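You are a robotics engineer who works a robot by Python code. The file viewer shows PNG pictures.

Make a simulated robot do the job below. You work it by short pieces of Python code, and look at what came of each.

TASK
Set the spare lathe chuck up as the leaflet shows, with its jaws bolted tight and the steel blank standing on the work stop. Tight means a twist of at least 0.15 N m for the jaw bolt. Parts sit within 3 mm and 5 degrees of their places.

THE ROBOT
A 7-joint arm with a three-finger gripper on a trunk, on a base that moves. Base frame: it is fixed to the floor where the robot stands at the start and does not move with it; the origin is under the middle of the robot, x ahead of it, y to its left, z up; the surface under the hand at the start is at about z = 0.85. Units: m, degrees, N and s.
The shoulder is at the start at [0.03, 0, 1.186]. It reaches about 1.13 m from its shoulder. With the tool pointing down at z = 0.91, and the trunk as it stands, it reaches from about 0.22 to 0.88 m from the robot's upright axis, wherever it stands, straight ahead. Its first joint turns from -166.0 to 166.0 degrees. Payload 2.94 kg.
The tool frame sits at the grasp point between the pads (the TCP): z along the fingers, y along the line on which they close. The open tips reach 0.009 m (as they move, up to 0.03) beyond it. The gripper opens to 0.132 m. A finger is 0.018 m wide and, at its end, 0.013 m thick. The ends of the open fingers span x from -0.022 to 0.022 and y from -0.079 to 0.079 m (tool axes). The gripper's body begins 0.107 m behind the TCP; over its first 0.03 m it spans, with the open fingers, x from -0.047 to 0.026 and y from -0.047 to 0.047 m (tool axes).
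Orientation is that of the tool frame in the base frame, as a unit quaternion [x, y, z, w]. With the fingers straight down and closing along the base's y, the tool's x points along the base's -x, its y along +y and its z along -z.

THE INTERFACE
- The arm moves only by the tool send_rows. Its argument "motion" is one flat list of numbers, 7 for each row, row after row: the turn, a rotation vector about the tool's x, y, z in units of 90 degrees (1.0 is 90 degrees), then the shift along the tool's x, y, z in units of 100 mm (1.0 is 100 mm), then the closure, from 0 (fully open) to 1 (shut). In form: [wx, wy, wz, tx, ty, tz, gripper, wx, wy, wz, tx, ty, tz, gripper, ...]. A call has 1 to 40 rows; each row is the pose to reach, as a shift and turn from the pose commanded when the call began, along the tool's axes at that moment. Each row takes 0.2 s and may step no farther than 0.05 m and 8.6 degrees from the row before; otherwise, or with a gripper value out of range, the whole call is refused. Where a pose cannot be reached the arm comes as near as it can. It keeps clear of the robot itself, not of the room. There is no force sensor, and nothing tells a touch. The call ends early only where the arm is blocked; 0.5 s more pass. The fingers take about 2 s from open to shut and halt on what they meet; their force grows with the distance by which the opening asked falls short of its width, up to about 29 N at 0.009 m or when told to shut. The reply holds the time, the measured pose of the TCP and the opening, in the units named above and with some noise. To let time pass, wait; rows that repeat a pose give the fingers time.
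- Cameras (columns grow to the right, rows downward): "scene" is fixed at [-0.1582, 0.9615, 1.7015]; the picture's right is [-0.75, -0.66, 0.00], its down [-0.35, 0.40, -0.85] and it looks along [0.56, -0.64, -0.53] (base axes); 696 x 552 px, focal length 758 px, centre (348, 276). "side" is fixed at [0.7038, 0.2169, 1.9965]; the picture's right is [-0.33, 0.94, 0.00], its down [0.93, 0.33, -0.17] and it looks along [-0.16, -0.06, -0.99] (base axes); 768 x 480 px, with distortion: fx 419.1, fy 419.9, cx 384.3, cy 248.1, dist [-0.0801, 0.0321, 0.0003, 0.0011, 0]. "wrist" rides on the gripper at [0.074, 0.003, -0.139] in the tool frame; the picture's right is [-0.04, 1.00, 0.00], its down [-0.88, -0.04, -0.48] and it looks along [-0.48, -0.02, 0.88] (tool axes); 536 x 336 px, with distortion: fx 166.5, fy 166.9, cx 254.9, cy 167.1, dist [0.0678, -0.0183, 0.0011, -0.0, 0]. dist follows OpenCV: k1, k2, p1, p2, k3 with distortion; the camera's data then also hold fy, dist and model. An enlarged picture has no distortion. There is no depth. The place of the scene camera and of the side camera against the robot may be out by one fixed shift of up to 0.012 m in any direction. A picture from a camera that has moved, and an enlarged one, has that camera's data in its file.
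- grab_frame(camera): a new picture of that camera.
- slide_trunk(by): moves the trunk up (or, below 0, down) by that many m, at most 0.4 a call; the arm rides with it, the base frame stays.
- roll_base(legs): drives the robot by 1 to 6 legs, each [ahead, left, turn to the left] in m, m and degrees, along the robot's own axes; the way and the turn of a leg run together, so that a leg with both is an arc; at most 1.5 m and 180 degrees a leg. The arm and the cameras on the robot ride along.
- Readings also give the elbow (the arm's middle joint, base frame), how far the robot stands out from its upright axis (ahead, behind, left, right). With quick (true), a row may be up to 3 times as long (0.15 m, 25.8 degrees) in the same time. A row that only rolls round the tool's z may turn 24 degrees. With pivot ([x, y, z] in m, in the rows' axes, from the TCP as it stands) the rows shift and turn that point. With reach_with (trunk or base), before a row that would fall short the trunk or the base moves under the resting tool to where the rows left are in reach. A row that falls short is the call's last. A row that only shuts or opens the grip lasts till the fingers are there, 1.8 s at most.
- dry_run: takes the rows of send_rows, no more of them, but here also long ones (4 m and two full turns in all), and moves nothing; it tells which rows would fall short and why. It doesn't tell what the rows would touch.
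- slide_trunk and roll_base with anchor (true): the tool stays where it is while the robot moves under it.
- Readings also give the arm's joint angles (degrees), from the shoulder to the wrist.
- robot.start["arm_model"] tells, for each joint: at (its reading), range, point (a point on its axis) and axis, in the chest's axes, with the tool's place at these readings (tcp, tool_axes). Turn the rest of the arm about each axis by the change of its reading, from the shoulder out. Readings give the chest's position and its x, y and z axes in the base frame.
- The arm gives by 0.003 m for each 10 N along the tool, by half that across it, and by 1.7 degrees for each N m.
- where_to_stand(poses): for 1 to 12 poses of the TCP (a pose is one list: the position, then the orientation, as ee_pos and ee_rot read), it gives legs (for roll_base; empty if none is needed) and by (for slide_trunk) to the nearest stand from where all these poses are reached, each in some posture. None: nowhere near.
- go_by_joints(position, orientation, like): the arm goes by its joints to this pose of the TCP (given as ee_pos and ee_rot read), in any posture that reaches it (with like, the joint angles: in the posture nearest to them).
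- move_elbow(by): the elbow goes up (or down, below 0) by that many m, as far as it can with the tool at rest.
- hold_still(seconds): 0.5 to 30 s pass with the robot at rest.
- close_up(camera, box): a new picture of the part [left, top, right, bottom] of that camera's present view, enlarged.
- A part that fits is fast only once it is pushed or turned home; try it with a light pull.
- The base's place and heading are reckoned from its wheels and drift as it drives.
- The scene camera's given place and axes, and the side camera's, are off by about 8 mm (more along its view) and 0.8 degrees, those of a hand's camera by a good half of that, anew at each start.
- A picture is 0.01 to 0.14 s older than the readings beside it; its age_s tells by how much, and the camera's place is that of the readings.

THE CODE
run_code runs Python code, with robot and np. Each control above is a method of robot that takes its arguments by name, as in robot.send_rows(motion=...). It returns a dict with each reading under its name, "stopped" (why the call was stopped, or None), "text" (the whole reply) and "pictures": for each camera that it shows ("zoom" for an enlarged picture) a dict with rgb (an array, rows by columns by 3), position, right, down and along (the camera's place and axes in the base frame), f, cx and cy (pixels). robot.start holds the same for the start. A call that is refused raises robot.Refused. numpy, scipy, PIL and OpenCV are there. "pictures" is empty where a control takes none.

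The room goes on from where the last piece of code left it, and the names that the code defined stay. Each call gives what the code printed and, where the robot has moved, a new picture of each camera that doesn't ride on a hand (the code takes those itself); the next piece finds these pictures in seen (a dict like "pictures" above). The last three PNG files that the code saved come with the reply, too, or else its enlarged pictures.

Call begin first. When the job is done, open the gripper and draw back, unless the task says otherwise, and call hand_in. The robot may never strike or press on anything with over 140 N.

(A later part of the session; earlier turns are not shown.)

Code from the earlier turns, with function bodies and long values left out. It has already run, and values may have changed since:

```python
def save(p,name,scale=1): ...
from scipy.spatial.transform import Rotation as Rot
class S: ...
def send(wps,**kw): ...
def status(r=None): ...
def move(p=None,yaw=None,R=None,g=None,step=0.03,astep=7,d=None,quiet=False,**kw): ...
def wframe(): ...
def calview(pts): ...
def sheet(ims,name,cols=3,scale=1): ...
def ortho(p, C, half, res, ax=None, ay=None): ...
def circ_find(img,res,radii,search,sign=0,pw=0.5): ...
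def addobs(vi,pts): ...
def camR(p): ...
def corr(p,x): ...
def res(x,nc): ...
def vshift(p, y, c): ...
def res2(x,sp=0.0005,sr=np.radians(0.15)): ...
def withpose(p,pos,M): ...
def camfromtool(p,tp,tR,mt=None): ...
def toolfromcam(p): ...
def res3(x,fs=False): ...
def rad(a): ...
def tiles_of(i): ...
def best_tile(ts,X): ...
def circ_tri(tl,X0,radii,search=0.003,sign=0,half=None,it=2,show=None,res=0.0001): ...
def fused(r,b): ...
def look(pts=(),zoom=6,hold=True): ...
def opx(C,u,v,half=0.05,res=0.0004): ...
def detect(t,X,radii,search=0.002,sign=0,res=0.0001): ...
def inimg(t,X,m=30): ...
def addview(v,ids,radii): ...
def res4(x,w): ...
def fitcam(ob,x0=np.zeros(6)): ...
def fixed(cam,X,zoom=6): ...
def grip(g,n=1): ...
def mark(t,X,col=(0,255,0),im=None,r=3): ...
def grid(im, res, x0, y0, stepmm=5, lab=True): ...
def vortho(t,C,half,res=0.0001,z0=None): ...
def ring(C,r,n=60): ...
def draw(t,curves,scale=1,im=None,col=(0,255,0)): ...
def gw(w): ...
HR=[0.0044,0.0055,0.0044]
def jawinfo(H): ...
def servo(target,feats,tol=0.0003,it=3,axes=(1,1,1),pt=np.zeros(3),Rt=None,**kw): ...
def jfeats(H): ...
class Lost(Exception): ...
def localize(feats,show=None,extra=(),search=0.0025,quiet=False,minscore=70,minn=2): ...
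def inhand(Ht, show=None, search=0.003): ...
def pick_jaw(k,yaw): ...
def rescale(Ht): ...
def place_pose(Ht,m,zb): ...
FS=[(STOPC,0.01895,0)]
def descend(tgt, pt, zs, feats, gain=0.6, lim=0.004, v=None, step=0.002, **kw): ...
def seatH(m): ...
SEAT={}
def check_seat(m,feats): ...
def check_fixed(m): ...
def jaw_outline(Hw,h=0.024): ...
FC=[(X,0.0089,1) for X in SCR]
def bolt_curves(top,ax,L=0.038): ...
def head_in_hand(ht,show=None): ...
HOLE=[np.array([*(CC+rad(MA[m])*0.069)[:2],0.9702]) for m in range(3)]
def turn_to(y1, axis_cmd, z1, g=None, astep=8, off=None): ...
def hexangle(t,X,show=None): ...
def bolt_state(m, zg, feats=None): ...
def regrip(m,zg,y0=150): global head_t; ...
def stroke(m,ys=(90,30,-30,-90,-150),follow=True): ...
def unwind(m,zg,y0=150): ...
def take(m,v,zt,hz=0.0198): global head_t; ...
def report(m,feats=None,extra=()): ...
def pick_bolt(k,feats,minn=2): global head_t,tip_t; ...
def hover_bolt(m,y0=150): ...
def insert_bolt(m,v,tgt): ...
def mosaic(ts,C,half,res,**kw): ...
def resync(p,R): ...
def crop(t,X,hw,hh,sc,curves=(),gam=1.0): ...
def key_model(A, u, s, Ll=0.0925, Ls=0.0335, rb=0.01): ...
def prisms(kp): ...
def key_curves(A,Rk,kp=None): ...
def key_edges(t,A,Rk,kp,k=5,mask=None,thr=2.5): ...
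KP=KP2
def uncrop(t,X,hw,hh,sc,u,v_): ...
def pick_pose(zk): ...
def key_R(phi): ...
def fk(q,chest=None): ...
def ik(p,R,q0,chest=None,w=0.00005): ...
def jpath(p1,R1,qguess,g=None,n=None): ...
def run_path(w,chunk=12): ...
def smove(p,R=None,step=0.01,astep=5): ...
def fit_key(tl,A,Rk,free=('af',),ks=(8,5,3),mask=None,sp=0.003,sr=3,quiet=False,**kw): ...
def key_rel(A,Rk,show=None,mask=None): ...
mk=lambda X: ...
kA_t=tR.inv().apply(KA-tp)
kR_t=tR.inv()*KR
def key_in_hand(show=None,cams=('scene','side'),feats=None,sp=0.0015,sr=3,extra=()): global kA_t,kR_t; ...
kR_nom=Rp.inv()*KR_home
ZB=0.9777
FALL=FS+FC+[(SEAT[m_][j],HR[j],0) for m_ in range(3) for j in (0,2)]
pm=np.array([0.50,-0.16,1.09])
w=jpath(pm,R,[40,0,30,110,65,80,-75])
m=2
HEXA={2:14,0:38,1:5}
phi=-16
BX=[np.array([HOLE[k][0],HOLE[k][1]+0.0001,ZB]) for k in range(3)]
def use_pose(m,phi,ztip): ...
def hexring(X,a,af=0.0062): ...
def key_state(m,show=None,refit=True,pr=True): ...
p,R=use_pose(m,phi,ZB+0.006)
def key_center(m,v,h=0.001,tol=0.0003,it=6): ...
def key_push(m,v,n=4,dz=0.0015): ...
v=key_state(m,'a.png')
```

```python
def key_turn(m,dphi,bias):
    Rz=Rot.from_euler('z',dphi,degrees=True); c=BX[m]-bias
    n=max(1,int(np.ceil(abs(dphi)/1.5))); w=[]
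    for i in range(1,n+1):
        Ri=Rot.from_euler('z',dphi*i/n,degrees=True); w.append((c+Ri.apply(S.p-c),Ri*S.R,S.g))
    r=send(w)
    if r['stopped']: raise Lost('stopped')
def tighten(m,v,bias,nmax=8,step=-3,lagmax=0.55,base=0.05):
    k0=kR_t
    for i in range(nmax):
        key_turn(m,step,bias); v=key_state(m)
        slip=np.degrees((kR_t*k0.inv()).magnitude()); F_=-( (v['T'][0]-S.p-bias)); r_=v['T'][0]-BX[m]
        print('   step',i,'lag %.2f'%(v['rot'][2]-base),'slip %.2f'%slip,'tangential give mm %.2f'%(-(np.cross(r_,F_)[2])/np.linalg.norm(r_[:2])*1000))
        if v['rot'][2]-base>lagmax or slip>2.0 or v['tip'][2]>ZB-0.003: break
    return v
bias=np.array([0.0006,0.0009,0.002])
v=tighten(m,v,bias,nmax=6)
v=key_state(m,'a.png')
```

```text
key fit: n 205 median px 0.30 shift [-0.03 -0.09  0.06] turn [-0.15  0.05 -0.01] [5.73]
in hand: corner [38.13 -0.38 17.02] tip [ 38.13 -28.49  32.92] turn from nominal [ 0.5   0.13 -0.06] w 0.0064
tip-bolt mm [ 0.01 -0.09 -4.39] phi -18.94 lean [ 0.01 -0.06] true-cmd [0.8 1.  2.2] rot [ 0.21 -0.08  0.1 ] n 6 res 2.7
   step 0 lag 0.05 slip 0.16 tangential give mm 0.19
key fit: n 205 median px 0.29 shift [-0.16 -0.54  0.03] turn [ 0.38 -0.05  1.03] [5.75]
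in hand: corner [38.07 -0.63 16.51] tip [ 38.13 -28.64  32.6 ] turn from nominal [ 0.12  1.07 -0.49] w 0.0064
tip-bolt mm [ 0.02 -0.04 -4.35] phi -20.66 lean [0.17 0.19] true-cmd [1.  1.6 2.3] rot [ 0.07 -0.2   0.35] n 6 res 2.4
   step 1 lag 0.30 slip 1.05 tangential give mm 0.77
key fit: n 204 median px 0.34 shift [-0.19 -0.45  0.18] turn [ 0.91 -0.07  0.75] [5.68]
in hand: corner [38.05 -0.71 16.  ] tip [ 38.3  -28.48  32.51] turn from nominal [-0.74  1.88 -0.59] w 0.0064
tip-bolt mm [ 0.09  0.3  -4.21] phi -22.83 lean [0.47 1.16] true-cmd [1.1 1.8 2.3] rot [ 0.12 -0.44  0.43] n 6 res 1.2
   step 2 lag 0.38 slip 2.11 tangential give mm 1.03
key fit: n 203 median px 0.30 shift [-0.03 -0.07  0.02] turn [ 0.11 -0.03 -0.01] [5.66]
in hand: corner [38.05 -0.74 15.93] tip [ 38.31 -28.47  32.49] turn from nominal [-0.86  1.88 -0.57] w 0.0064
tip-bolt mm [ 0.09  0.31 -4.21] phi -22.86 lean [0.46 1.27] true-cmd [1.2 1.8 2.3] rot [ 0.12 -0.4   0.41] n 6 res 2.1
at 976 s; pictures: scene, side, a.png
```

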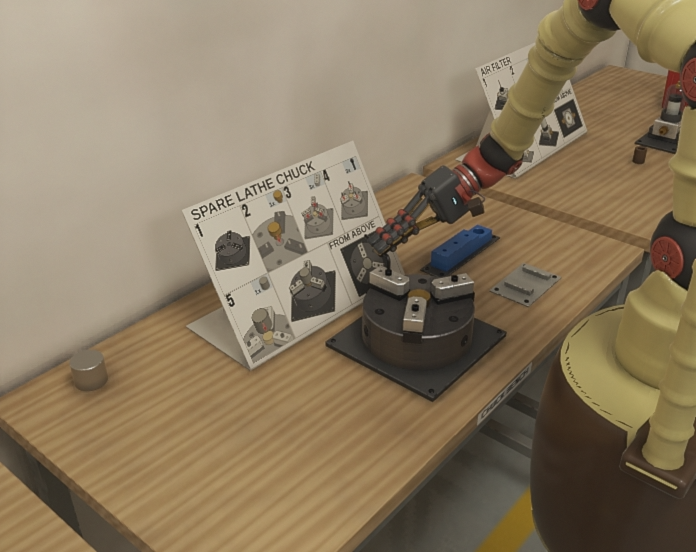

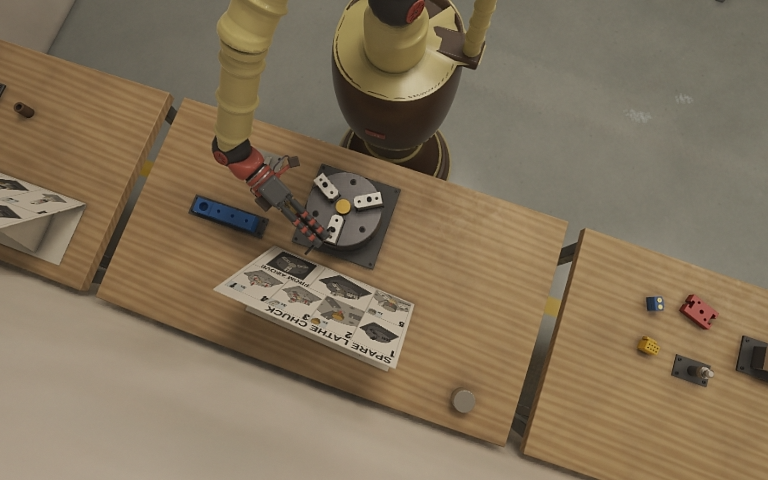

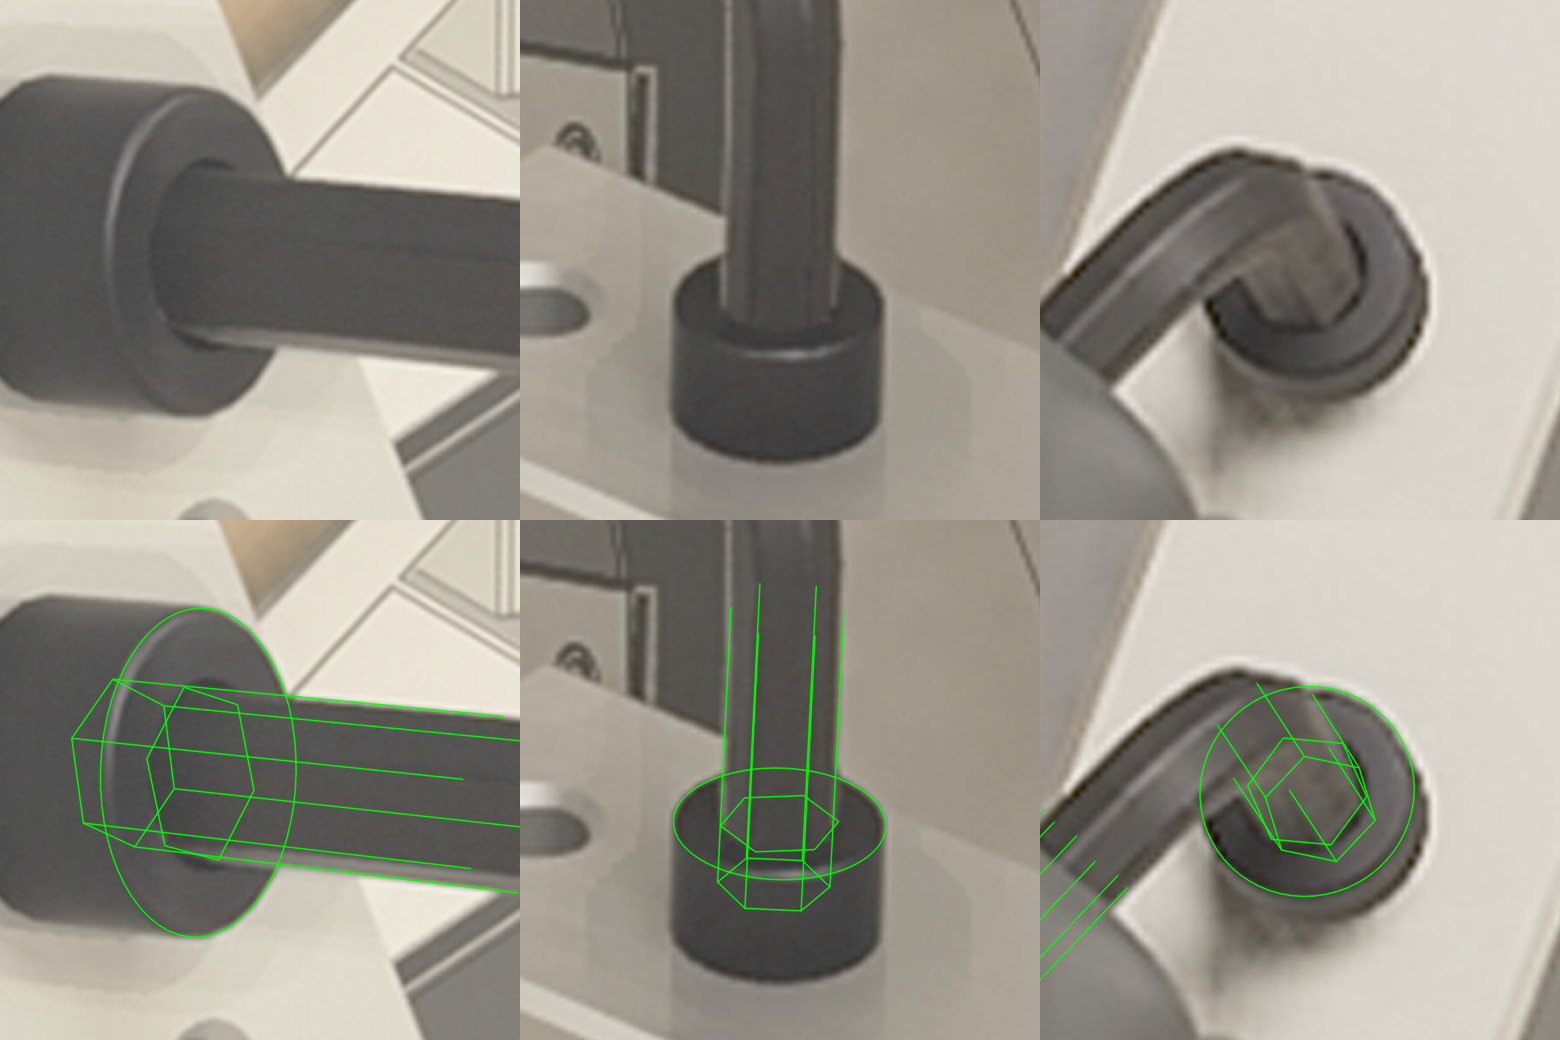

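```python
v=tighten(m,v,bias,nmax=2,lagmax=0.8)
v=key_state(m,'a.png')
```

```text
key fit: n 196 median px 0.32 shift [-0.21 -0.11 -0.02] turn [ 0.27 -0.18  0.3 ] [5.57]
in hand: corner [38.18 -0.86 15.76] tip [ 38.43 -28.49  32.49] turn from nominal [-1.19  2.12 -0.74] w 0.0064
tip-bolt mm [ 0.06  0.49 -4.25] phi -25.82 lean [0.65 1.33] true-cmd [1.2 1.9 2.4] rot [-0.09 -0.35  0.14] n 7 res 3.2
   step 0 lag 0.09 slip 0.45 tangential give mm 1.13
key fit: n 198 median px 0.48 shift [-0.2  -0.23  0.15] turn [ 0.45 -0.19  0.09] [5.5]
in hand: corner [38.23 -0.87 15.43] tip [ 38.52 -28.36  32.38] turn from nominal [-1.67  2.23 -0.73] w 0.0064
tip-bolt mm [ 0.06  0.6  -4.2 ] phi -28.70 lean [0.93 1.85] true-cmd [1.3 1.9 2.2] rot [-0.01 -0.37  0.17] n 7 res 2.2
   step 1 lag 0.12 slip 0.91 tangential give mm 1.19
key fit: n 192 median px 0.41 shift [-0.03 -0.16  0.14] turn [ 0.54 -0.13  0.18] [5.51]
in hand: corner [38.16 -0.82 15.23] tip [ 38.56 -28.16  32.44] turn from nominal [-2.21  2.47 -0.68] w 0.0064
tip-bolt mm [ 0.06  0.65 -3.99] phi -28.56 lean [1.07 2.39] true-cmd [1.2 1.8 2.3] rot [-0.02 -0.39  0.13] n 7 res 3.1
at 979 s; pictures: scene, side, a.png
```

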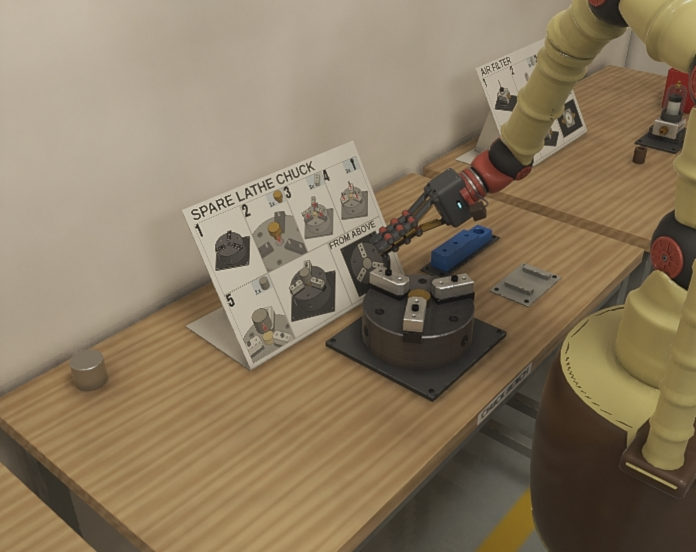

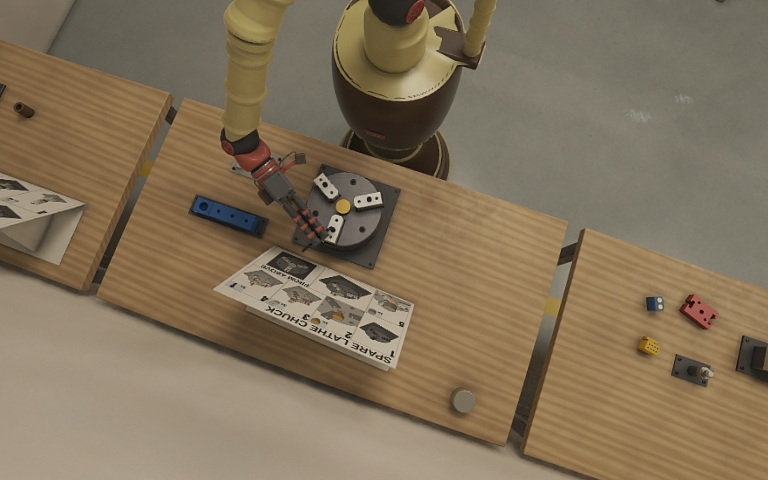

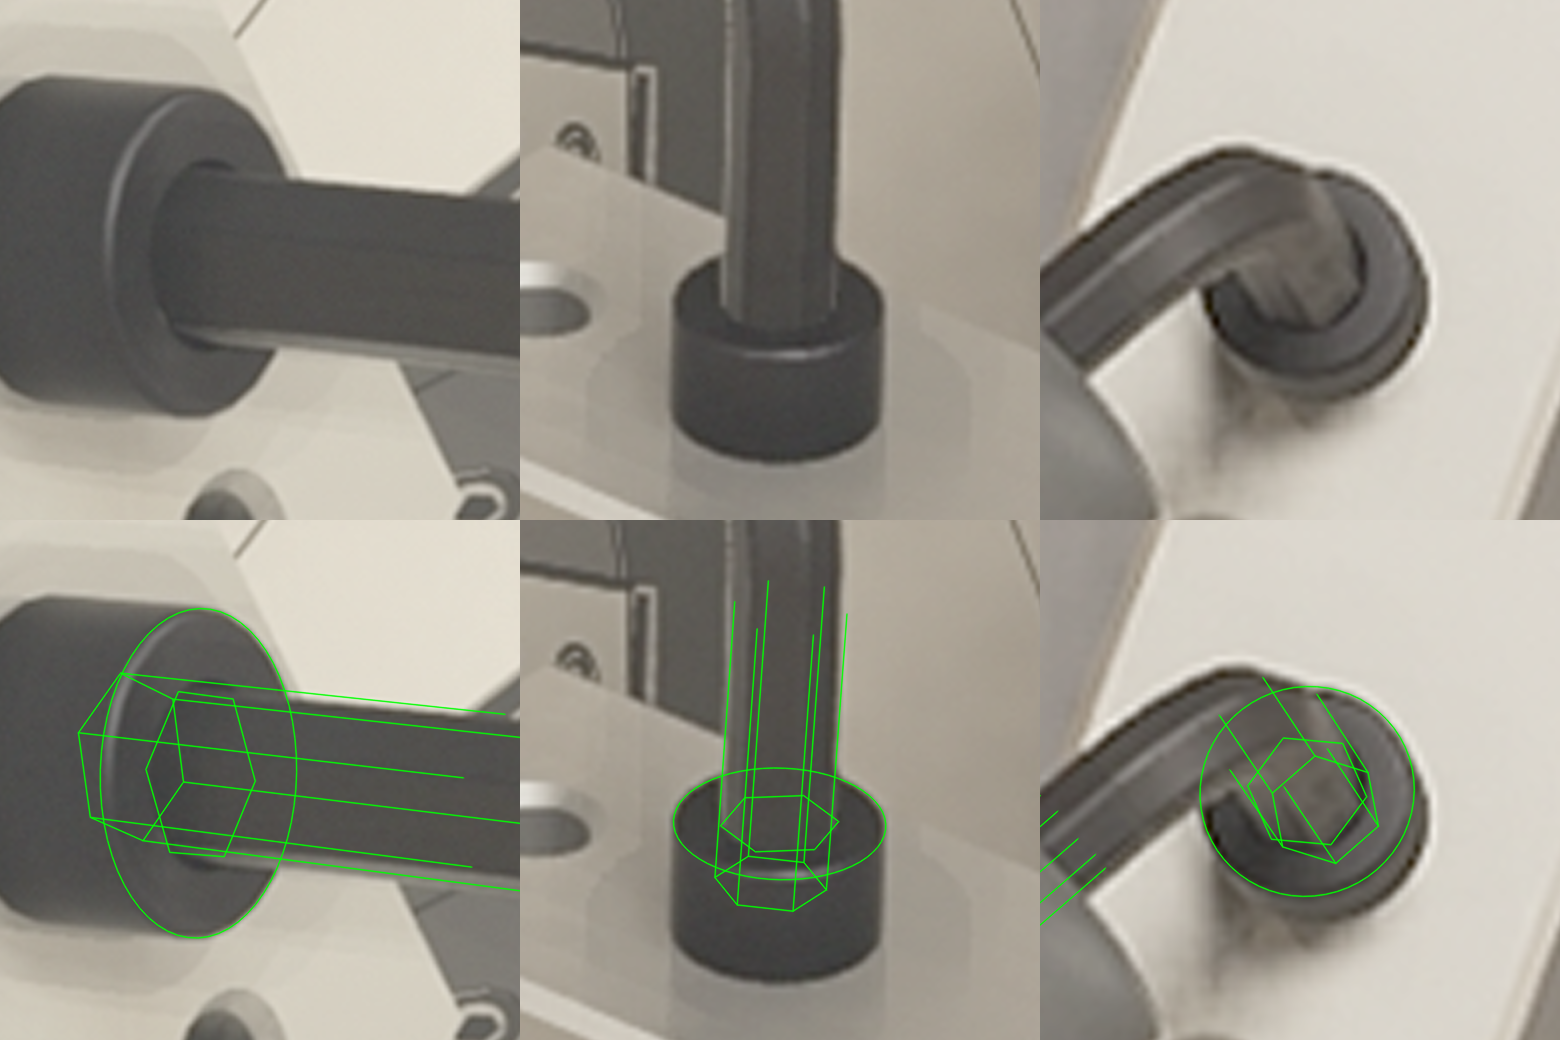

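```python
S.insock=True
def key_in_hand(show=None,cams=('scene','side'),feats=None,sp=0.0015,sr=3,extra=()):
    global kA_t,kR_t
    pts=[S.p+S.R.apply(kA_t+kR_t.apply(q)) for q in ([0.006,0.018,0],[0.06,0,0])]
    v=localize(feats,extra=pts+list(extra),quiet=True) if feats else look(pts+list(extra)); tp,tR=v['T']; n=len(extra)
    tl=v['tiles'][len(v['tiles'])-n-2:len(v['tiles'])-n]
    fx=[fixed(c,pts[0]) for c in cams]
    ymax=0.0215 if S.insock else 1
    A,Rk,kp=fit_key(tl+fx,tp+tR.apply(kA_t),tR*kR_t,ks=(6,4,2.5),sp=sp,sr=sr,mask=lambda X: (0.005<X[1]<ymax) or (X[1]<0.005 and (X[0]<0.017 or X[0]>0.063)),quiet=True)
    kA_t=tR.inv().apply(A-tp); kR_t=tR.inv()*Rk
    print('in hand: corner',(kA_t*1000).round(2),'turn from nominal',(kR_t*kR_nom.inv()).as_rotvec(degrees=True).round(2),'w',S.last['grip_width'])
    if show:
        cv=key_curves(A,Rk,kp); sheet([draw(t,cv,1.5) for t in tl]+[crop(t,A+Rk.apply([0.02,0.015,0]),402,249,2 if c=='scene' else 3,cv,0.7) for t,c in zip(fx,cams)],show,cols=2)
    return v
kR_t=Rot.from_rotvec([0.3,2.1,-0.6],degrees=True)*kR_nom; kA_t=np.array([0.0381,-0.0007,0.0161])
v=key_state(m)
v=tighten(m,v,bias,nmax=5,lagmax=0.7)
v=key_state(m,'a.png')
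```

```text
in hand: corner [38.24 -0.83 15.83] turn from nominal [-0.94  2.03 -0.7 ] w 0.0064
tip-bolt mm [ 0.01  0.44 -4.28] phi -28.96 lean [0.57 1.16] true-cmd [1.3 1.8 2.3] rot [-0.03 -0.32  0.11] n 7 res 2.0
in hand: corner [38.14 -0.95 15.8 ] turn from nominal [-1.13  2.16 -0.83] w 0.007
tip-bolt mm [ 0.15  0.47 -4.23] phi -31.58 lean [0.84 1.16] true-cmd [1.4 2.  2.5] rot [-0.14 -0.38  0.32] n 6 res 1.4
   step 0 lag 0.27 slip 0.27 tangential give mm 1.29
in hand: corner [38.22 -1.   15.48] turn from nominal [-1.35  2.46 -0.86] w 0.007
tip-bolt mm [ 0.08  0.49 -4.19] phi -34.03 lean [0.96 1.44] true-cmd [1.7 2.1 2.4] rot [-0.1  -0.42  0.59] n 8 res 2.0
   step 1 lag 0.54 slip 0.62 tangential give mm 1.57
in hand: corner [38.15 -0.92 15.23] turn from nominal [-1.96  2.73 -0.8 ] w 0.007
tip-bolt mm [ 0.18  0.61 -3.98] phi -36.90 lean [1.29 1.87] true-cmd [1.7 2.1 2.5] rot [-0.23 -0.44  0.51] n 8 res 1.7
   step 2 lag 0.46 slip 1.24 tangential give mm 1.54
in hand: corner [38.11 -0.77 14.94] turn from nominal [-2.05  3.01 -0.61] w 0.0064
tip-bolt mm [ 0.16  0.6  -3.84] phi -39.99 lean [1.35 2.06] true-cmd [1.6 2.  2.4] rot [-0.27 -0.55  0.26] n 8 res 1.6
   step 3 lag 0.21 slip 1.49 tangential give mm 1.42
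in hand: corner [38.15 -1.01 14.83] turn from nominal [-1.92  3.19 -0.89] w 0.0068
tip-bolt mm [ 0.19  0.59 -4.  ] phi -42.47 lean [1.45 1.88] true-cmd [2.  2.1 2.3] rot [-0.2  -0.52  0.49] n 8 res 1.9
   step 4 lag 0.44 slip 1.53 tangential give mm 1.82
in hand: corner [38.15 -1.03 14.85] turn from nominal [-1.88  3.14 -0.89] w 0.0068
tip-bolt mm [ 0.2   0.55 -4.07] phi -42.53 lean [1.42 1.84] true-cmd [2.  2.1 2.3] rot [-0.2  -0.51  0.47] n 8 res 1.9
at 986 s; pictures: scene, side, a.png
```

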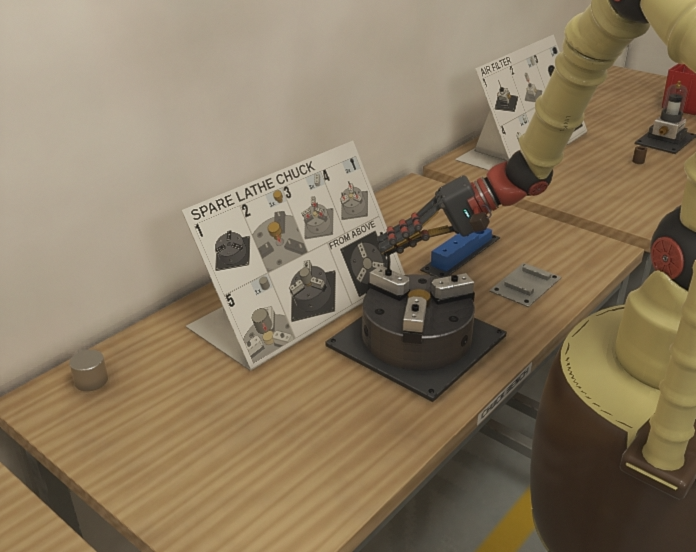

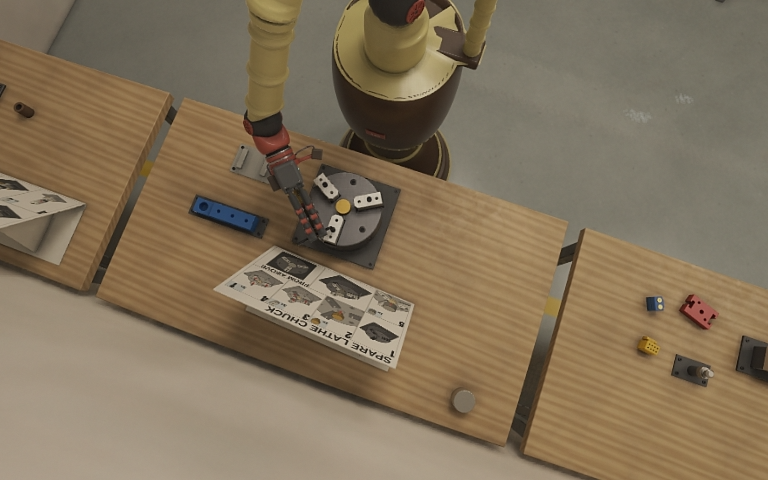

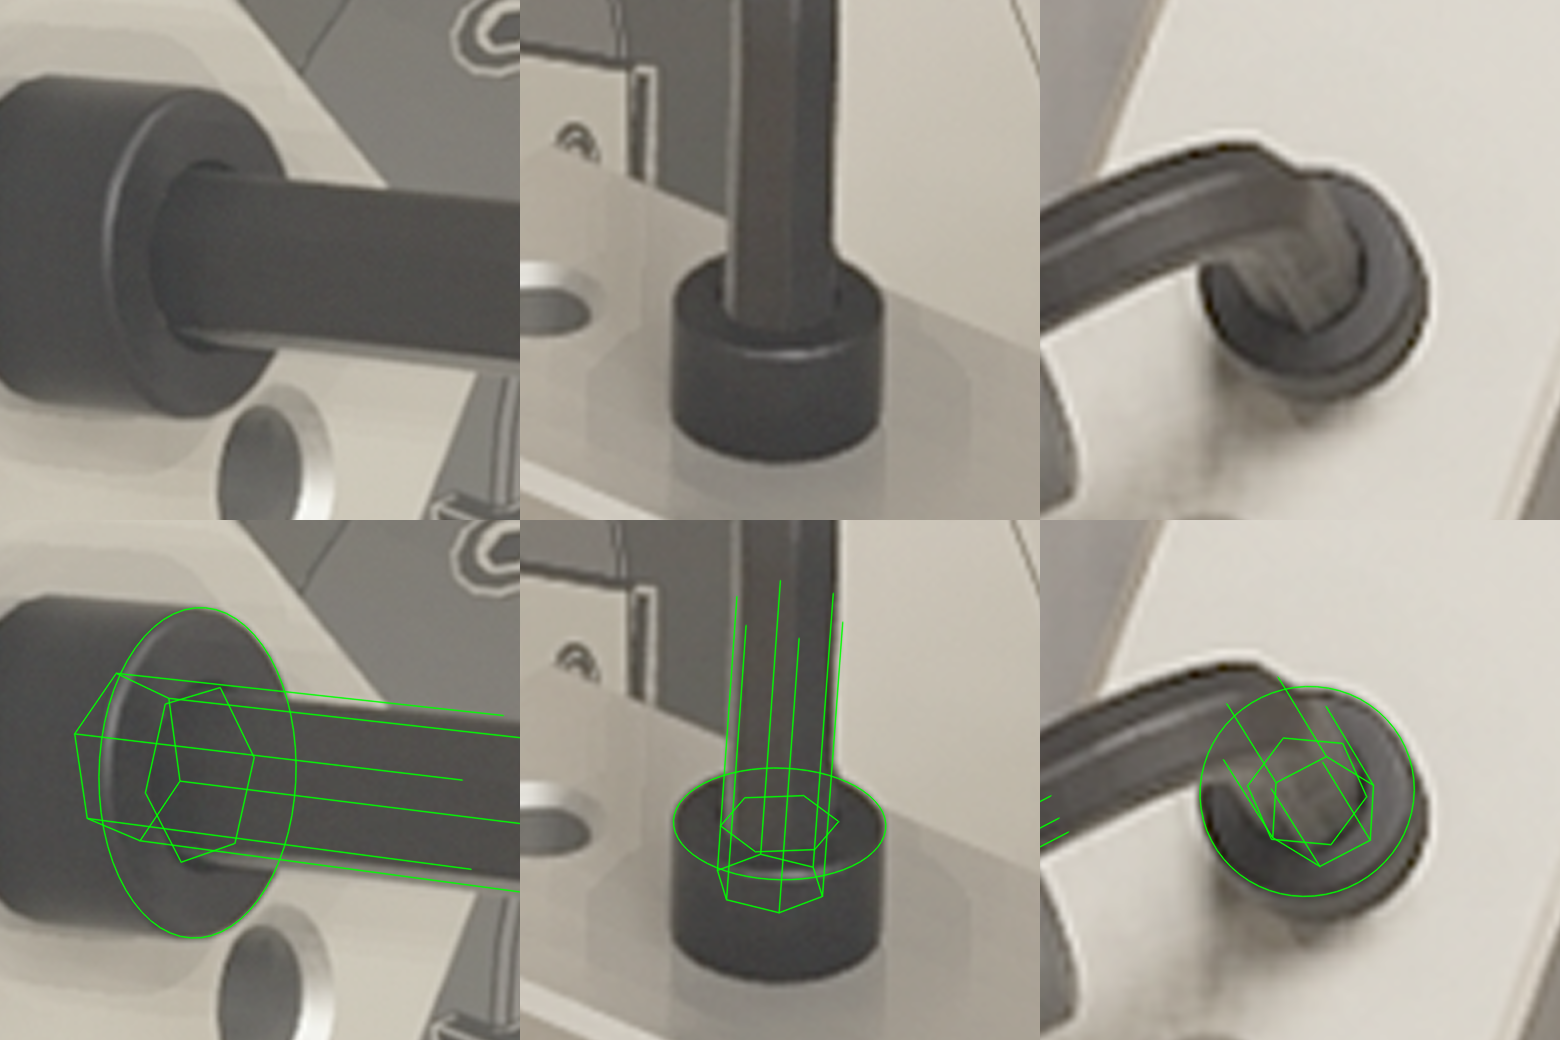

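```python
def key_out(m,v,bias):
    key_turn(m,1.6,bias); v=key_state(m)
    key_turn(m,1.6,bias); v=key_state(m)
    for i in range(3):
        move(d=[0,0,0.003],step=0.001,quiet=True); v=key_state(m,refit=False)
    move(d=[0,0,0.008],step=0.002,quiet=True); S.insock=False
    return key_state(m,'a.png')
phi_end=v['phi']; HEXA[2]=(phi_end+90+3.5)%60; print(HEXA)
v=key_out(m,v,bias)
```

```text
{2: np.float64(50.96930559369609), 0: 38, 1: 5}
in hand: corner [38.14 -0.71 14.83] turn from nominal [-2.36  3.14 -0.46] w 0.0063
tip-bolt mm [ 0.2   0.57 -3.97] phi -41.59 lean [1.18 2.47] true-cmd [1.8 1.6 2. ] rot [-0.18 -0.24  0.03] n 7 res 1.8
in hand: corner [38.12 -0.46 14.77] turn from nominal [-3.23  3.17 -0.08] w 0.0063
tip-bolt mm [ 0.24  0.8  -3.64] phi -40.31 lean [1.54 3.76] true-cmd [1.4 1.  1.8] rot [ 0.21 -0.35 -0.17] n 8 res 1.4
tip-bolt mm [ 0.29  0.81 -1.6 ] phi -40.29 lean [1.39 3.7 ] true-cmd [1.5 1.  0.9] rot [ 0.15 -0.21 -0.14] n 8 res 1.9
tip-bolt mm [-0.08  0.65  1.35] phi -40.18 lean [1.27 3.73] true-cmd [1.3 0.9 0.8] rot [ 0.18 -0.09 -0.04] n 7 res 2.5
tip-bolt mm [-0.75  0.79  4.65] phi -40.18 lean [1.33 3.7 ] true-cmd [0.6 1.1 1.1] rot [ 0.14 -0.15 -0.03] n 8 res 1.7
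in hand: corner [38.31 -0.54 15.23] turn from nominal [-1.17  2.61 -0.14] w 0.0063
tip-bolt mm [-1.42  0.24 12.55] phi -40.68 lean [0.13 1.97] true-cmd [0.5 1.1 1.3] rot [ 0.17 -0.06 -0.05] n 7 res 2.5
at 994 s; pictures: scene, side, a.png
```

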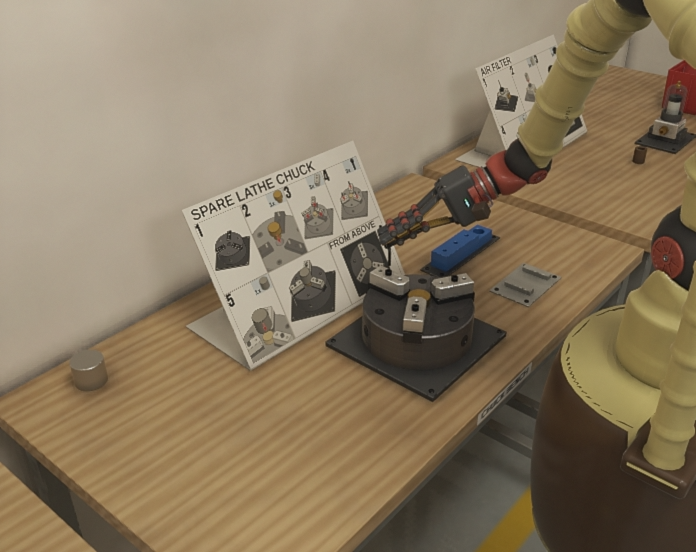

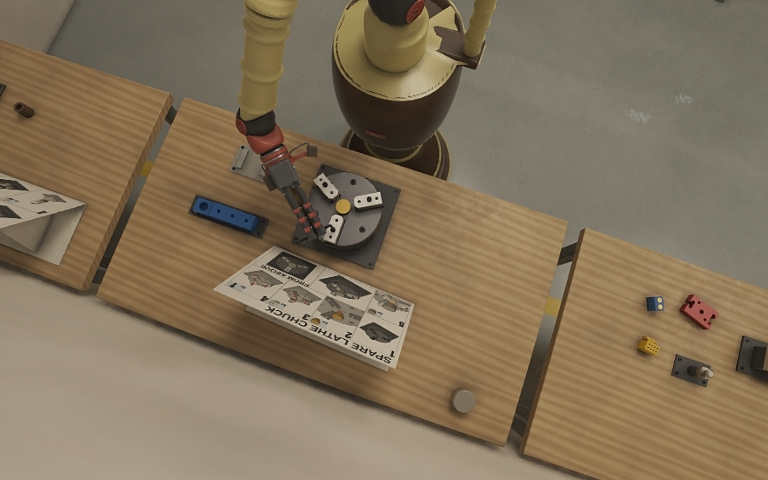

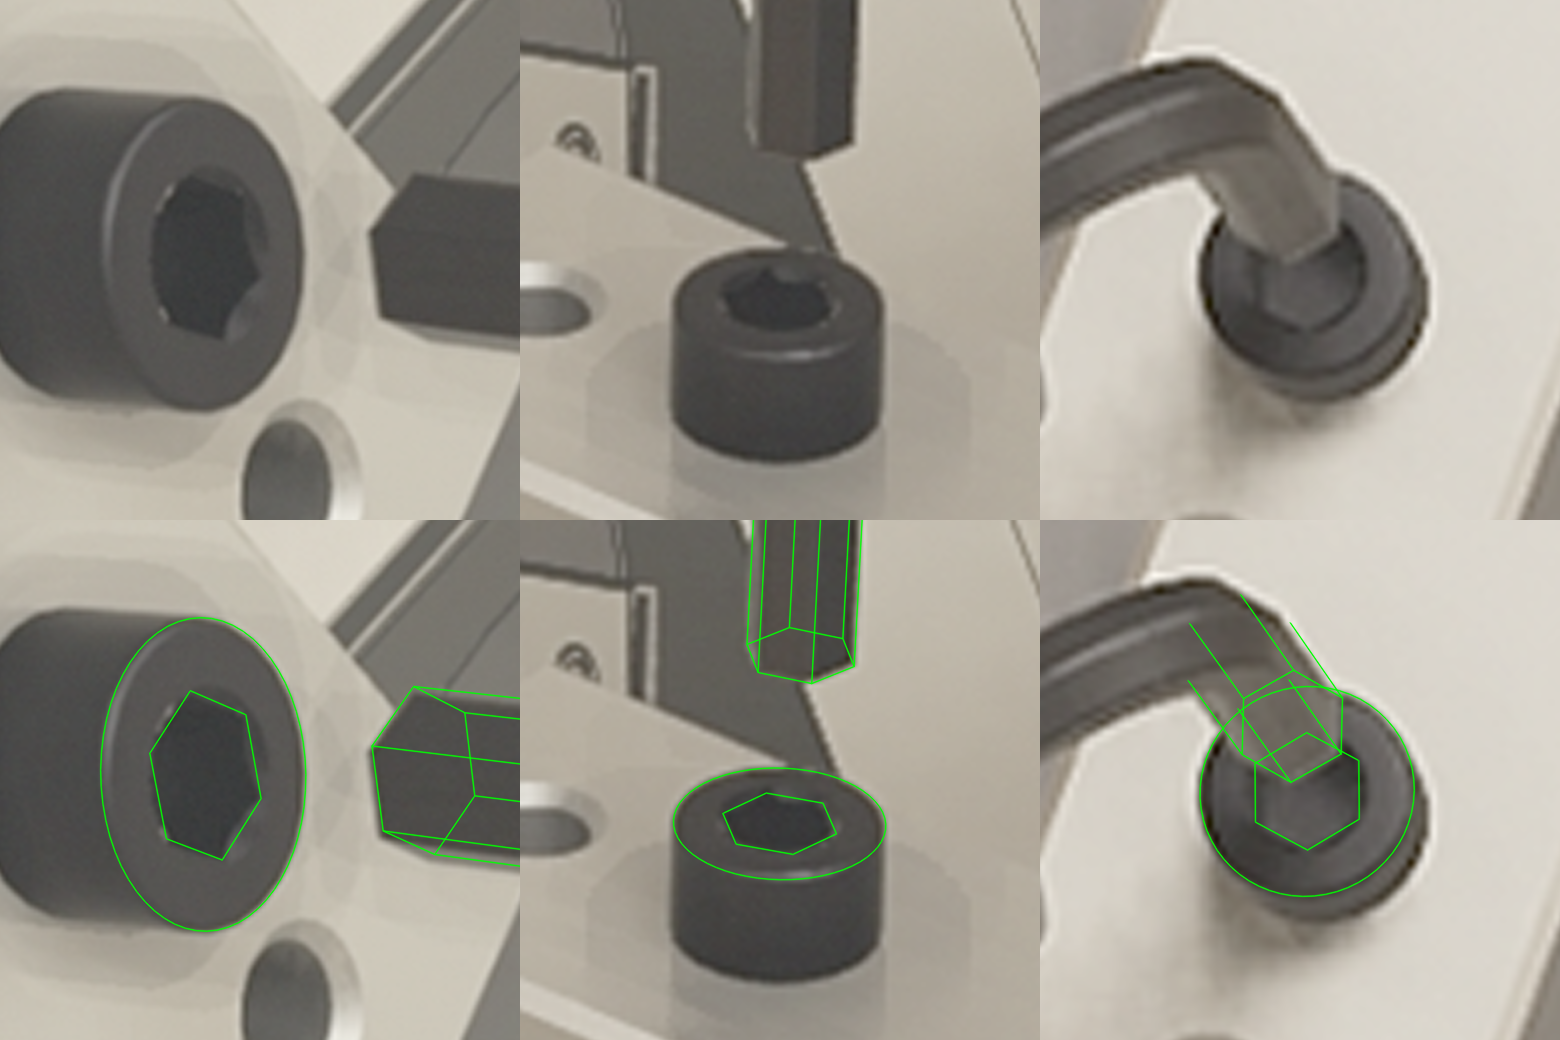

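```python
def key_goto(m,phi):
    smove(S.p+[0,0,0.035],step=0.01)
    for i in range(2): key_in_hand(feats=FALL,sp=0.0007,sr=2)
    p,R=use_pose(m,phi,ZB+0.045); smove(p,R,step=0.012,astep=4)
    p,R=use_pose(m,phi,ZB+0.007); smove(p,R,step=0.006)
    v=key_state(m); v=key_state(m)
    # square up the key, about its tip
    E=key_R(phi)*v['Rk'].inv()
    if E.magnitude()>np.radians(0.4):
        c=v['tip']-(v['T'][0]-S.p); move(c+E.apply(S.p-c),R=E*S.R,quiet=True); v=key_state(m)
    return key_state(m,'a.png')
m=0; phi=8; v=key_goto(m,phi)
```

```text
p [ 0.5546 -0.0271  1.065 ] err mm [0.5616 0.1135 0.8139] yaw -42.91 rot err [ 0.12 -0.2   0.01] w 0.0063 J [28.7, -9.1, 60.6, 97.9, 85.6, 57.8, -54.5]
in hand: corner [38.27 -0.48 15.48] turn from nominal [-0.84  2.48 -0.09] w 0.0063
in hand: corner [38.31 -0.51 15.43] turn from nominal [-0.9   2.45 -0.11] w 0.0063
p [ 0.4714 -0.0594  1.0647] err mm [-1.6522 -0.2839  0.5777] yaw 6.46 rot err [0.1  0.18 0.07] w 0.0063 J [32.1, 8.9, 52.0, 80.3, 43.4, 85.8, -61.4]
p [ 0.4733 -0.059   1.0266] err mm [0.2478 0.1161 0.4777] yaw 6.47 rot err [0.26 0.08 0.02] w 0.0063 J [32.1, 12.3, 53.4, 78.8, 43.6, 83.4, -63.8]
in hand: corner [38.   -0.44 15.83] turn from nominal [ 0.14  2.59 -0.09] w 0.0063
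tip-bolt mm [0.47 0.29 8.47] phi 8.08 lean [ 0.04 -1.02] true-cmd [0.2 0.4 1.6] rot [ 0.03  0.   -0.02] n 9 res 1.4
in hand: corner [37.94 -0.42 16.03] turn from nominal [ 0.36  2.52 -0.05] w 0.0063
tip-bolt mm [0.39 0.24 8.56] phi 7.98 lean [ 0.05 -1.23] true-cmd [0.  0.3 1.8] rot [ 0.02  0.02 -0.04] n 9 res 1.0
in hand: corner [38.02 -0.41 15.76] turn from nominal [ 0.36  2.58 -0.05] w 0.0063
tip-bolt mm [-0.55  0.12  8.58] phi 8.09 lean [-0.18 -0.11] true-cmd [-0.7  0.5  1.6] rot [-0.07  0.17  0.  ] n 7 res 0.9
in hand: corner [38.01 -0.42 15.75] turn from nominal [ 0.32  2.58 -0.05] w 0.0063
tip-bolt mm [-0.64  0.17  8.61] phi 8.09 lean [-0.17 -0.05] true-cmd [-0.8  0.6  1.6] rot [-0.06  0.16 -0.  ] n 7 res 1.2
at 1004 s; pictures: scene, side, a.png
```

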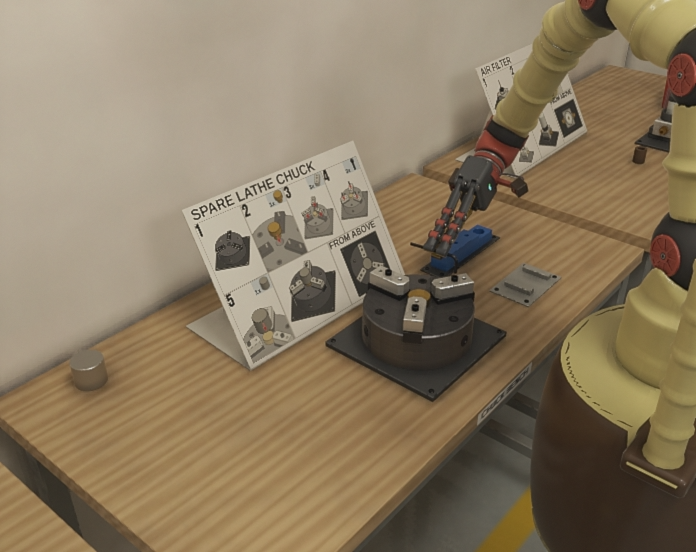

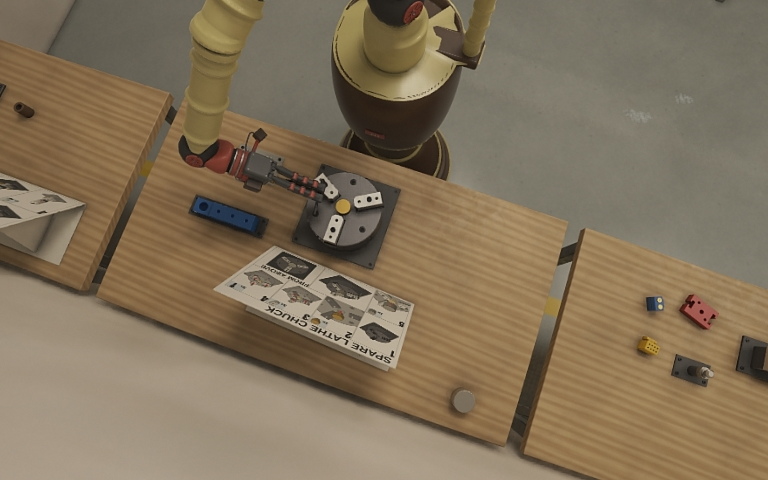

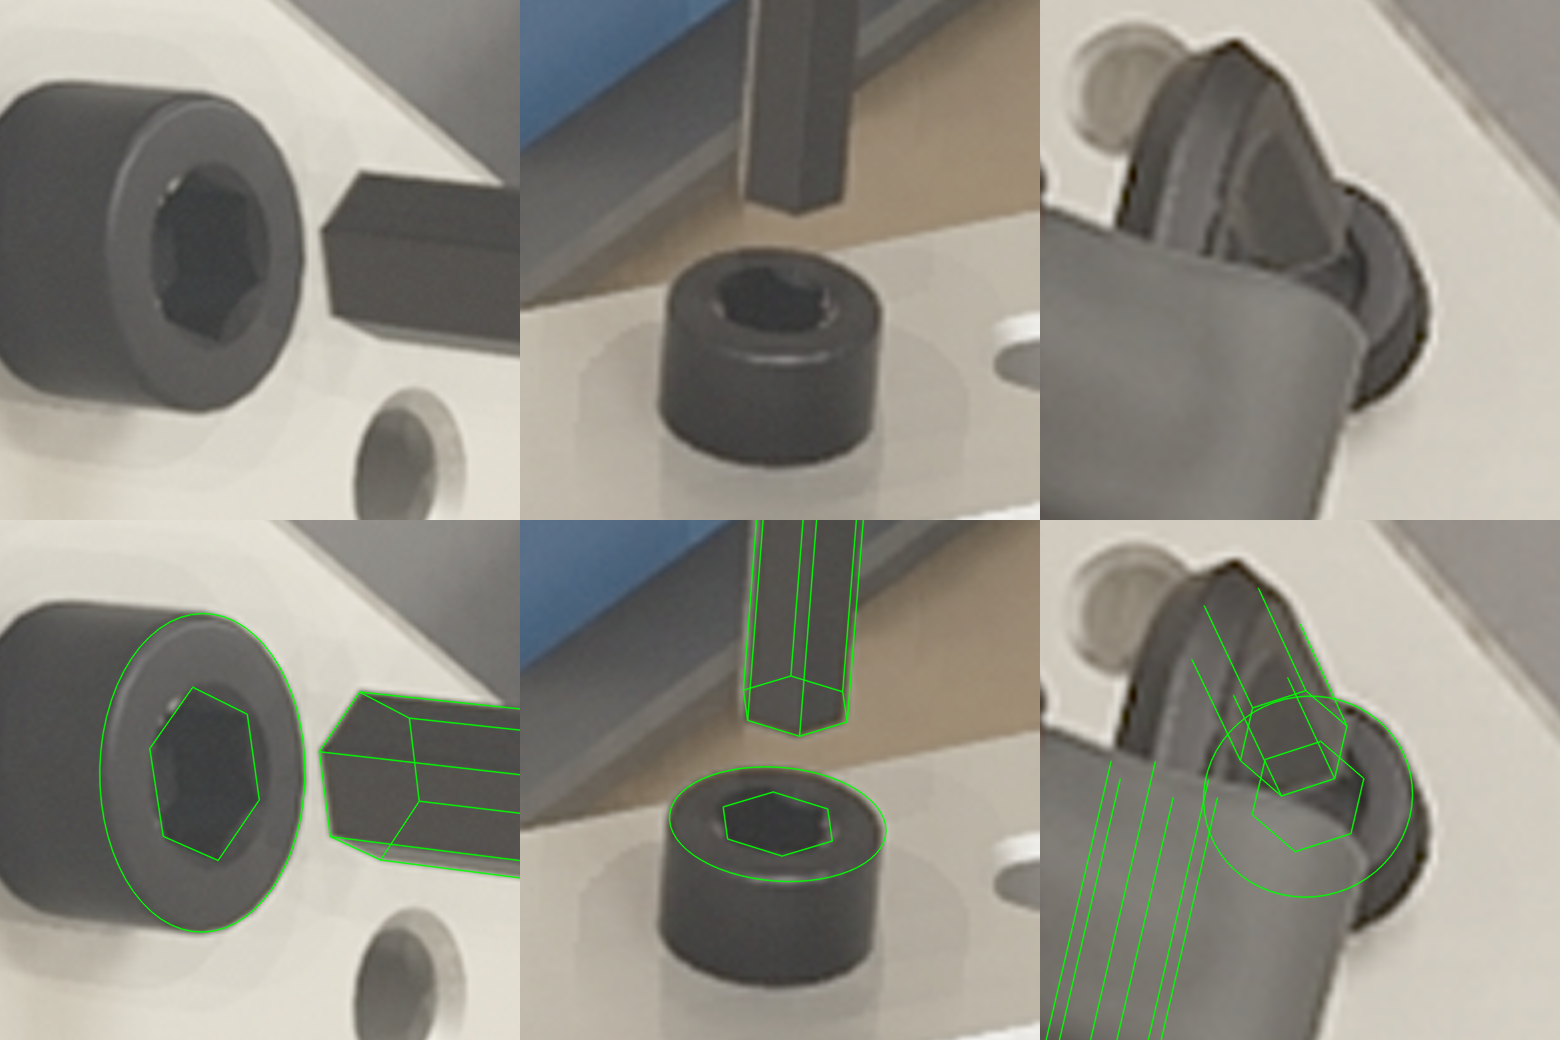

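```python
v=key_center(m,v,0.003,0.0006,2); v=key_center(m,v)
v=key_push(m,v)
S.insock=True; v=key_state(m,'a.png')
```

```text
tip-bolt mm [ 0.07 -0.07  2.92] phi 8.10 lean [-0.33 -0.06] true-cmd [-0.6  0.5  1.4] rot [-0.07  0.32  0.01] n 7 res 0.6
tip-bolt mm [-0.38 -0.59  0.5 ] phi 8.04 lean [-0.31 -0.04] true-cmd [-1.  -0.1  0.9] rot [-0.05  0.29 -0.05] n 10 res 1.2
tip-bolt mm [-0.   -0.23  1.27] phi 8.02 lean [-0.32 -0.05] true-cmd [-0.9 -0.2  1.3] rot [-0.06  0.3  -0.06] n 10 res 0.9
tip-bolt mm [ 0.24  0.2  -0.23] phi 8.10 lean [-0.37 -0.  ] true-cmd [-0.6  0.1  1.3] rot [-0.01  0.35  0.01] n 10 res 1.2
tip-bolt mm [ 0.23  0.13 -1.94] phi 8.09 lean [-0.36 -0.12] true-cmd [-0.5  0.2  1.1] rot [-0.13  0.35  0.  ] n 6 res 1.3
tip-bolt mm [ 0.18  0.18 -2.47] phi 8.13 lean [-0.32 -0.15] true-cmd [-0.4  0.4  2.1] rot [-0.16  0.3   0.04] n 6 res 1.2
tip-bolt mm [-0.    0.09 -3.79] phi 8.12 lean [-0.35 -0.15] true-cmd [-0.5  0.4  2.3] rot [-0.16  0.33  0.03] n 9 res 1.3
in hand: corner [38.   -0.44 15.87] turn from nominal [ 0.86  2.56 -0.09] w 0.0063
tip-bolt mm [ 0.06 -0.06 -3.87] phi 8.13 lean [-0.22 -0.67] true-cmd [-0.5  0.5  2.3] rot [-0.15  0.31  0.04] n 9 res 1.4
at 1012 s; pictures: scene, side, a.png
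```

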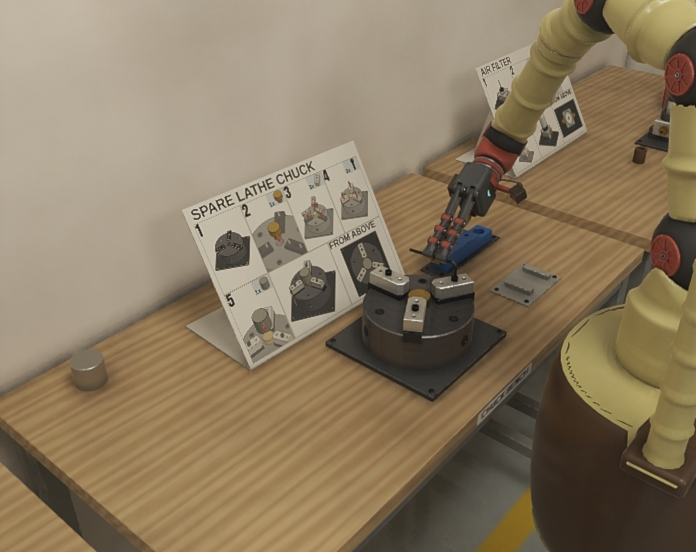

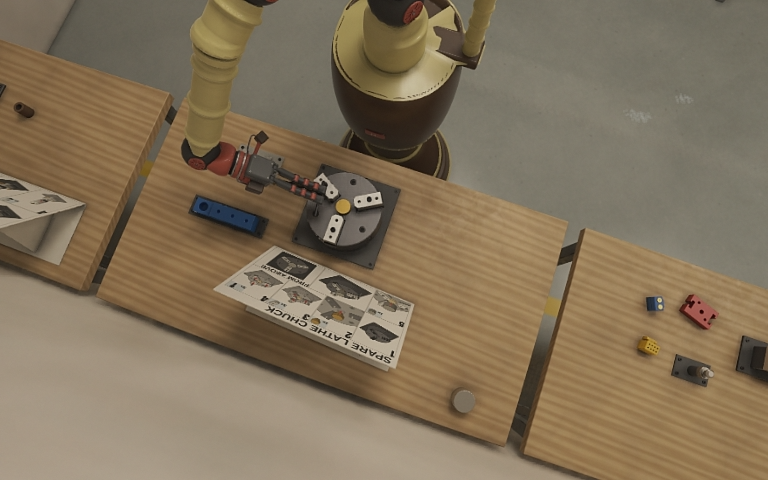

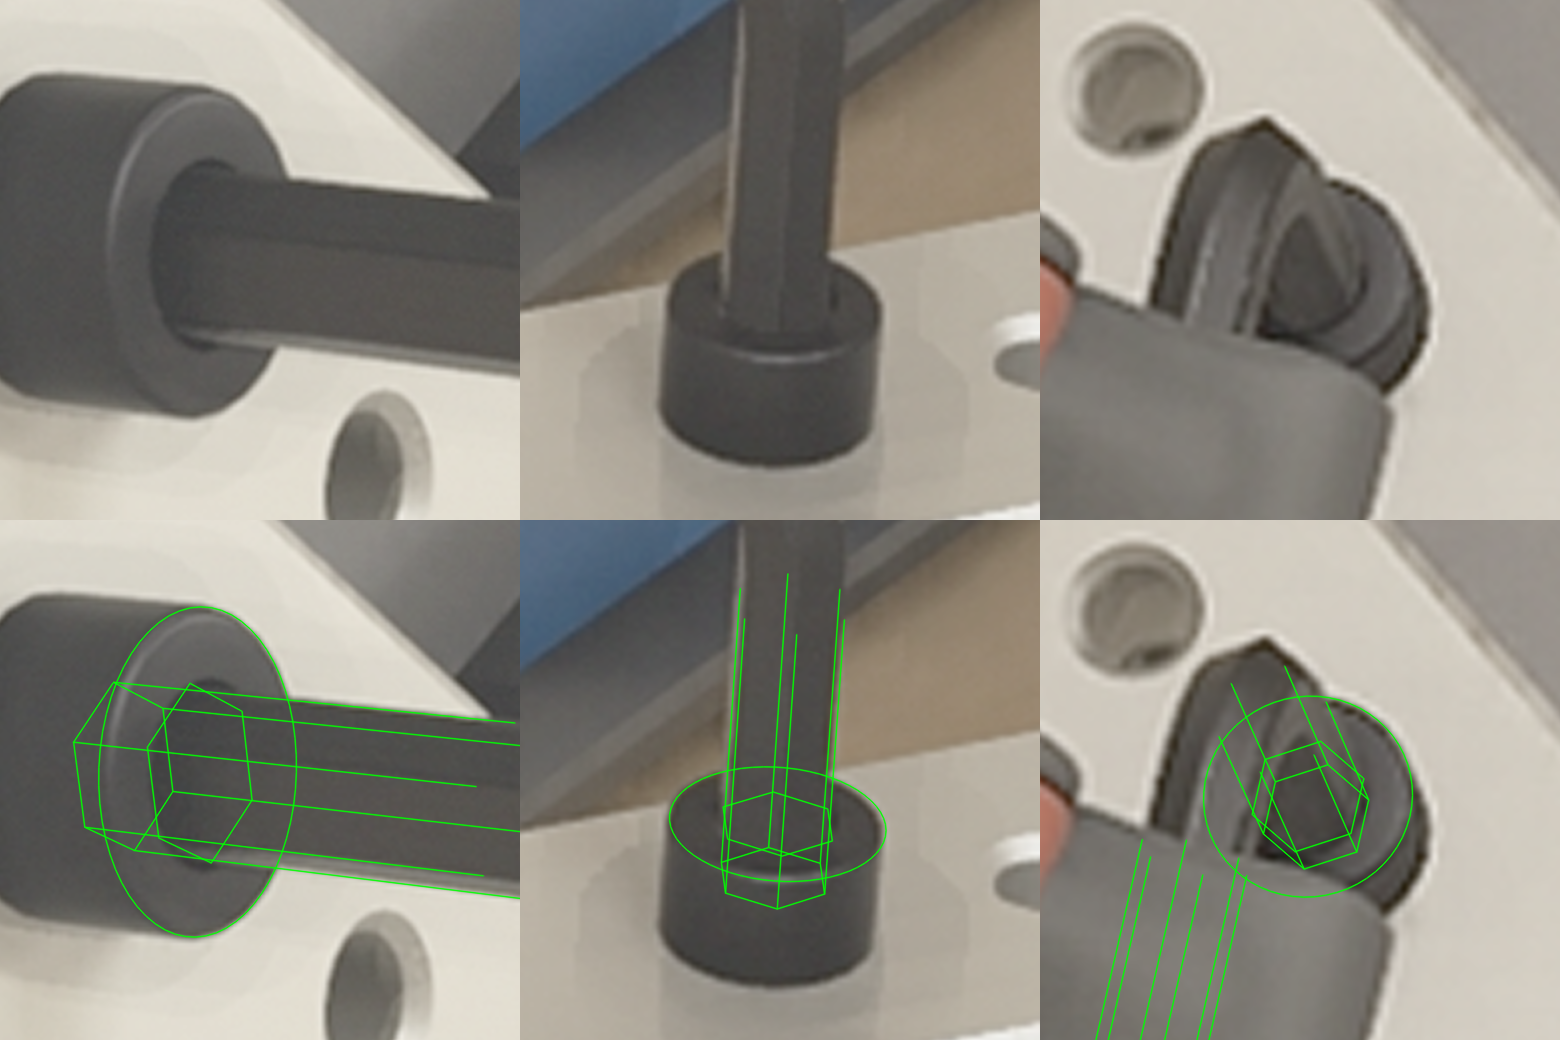

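```python
import inspect
print(m, {k:(np.round(x,4) if isinstance(x,(np.ndarray,float)) else type(x)) for k,x in v.items()})
status()
```

```text
0 {'T': <class 'tuple'>, 'base': <class 'dict'>, 'tiles': <class 'list'>, 'cmd': <class 'tuple'>, 'read': <class 'dict'>, 'e': array([0.891 , 1.4224, 0.7265, 0.7797, 0.423 , 0.3576, 0.6132, 0.3004, 0.4265]), 'tip': array([ 0.4339, -0.0501,  0.9738]), 'phi': np.float64(8.1313), 'rot': array([-0.1477,  0.3147,  0.0436]), 'Rk': <class 'scipy.spatial.transform._rotation.Rotation'>}
p [ 0.4735 -0.0597  1.0136] err mm [-0.0377  0.1523  0.892 ] yaw 6.36 rot err [-0.22  0.33  0.02] w 0.0063 J [32.2, 14.3, 53.8, 77.8, 43.9, 83.4, -64.7]
at 1012 s; pictures: none, as the robot has not moved
```

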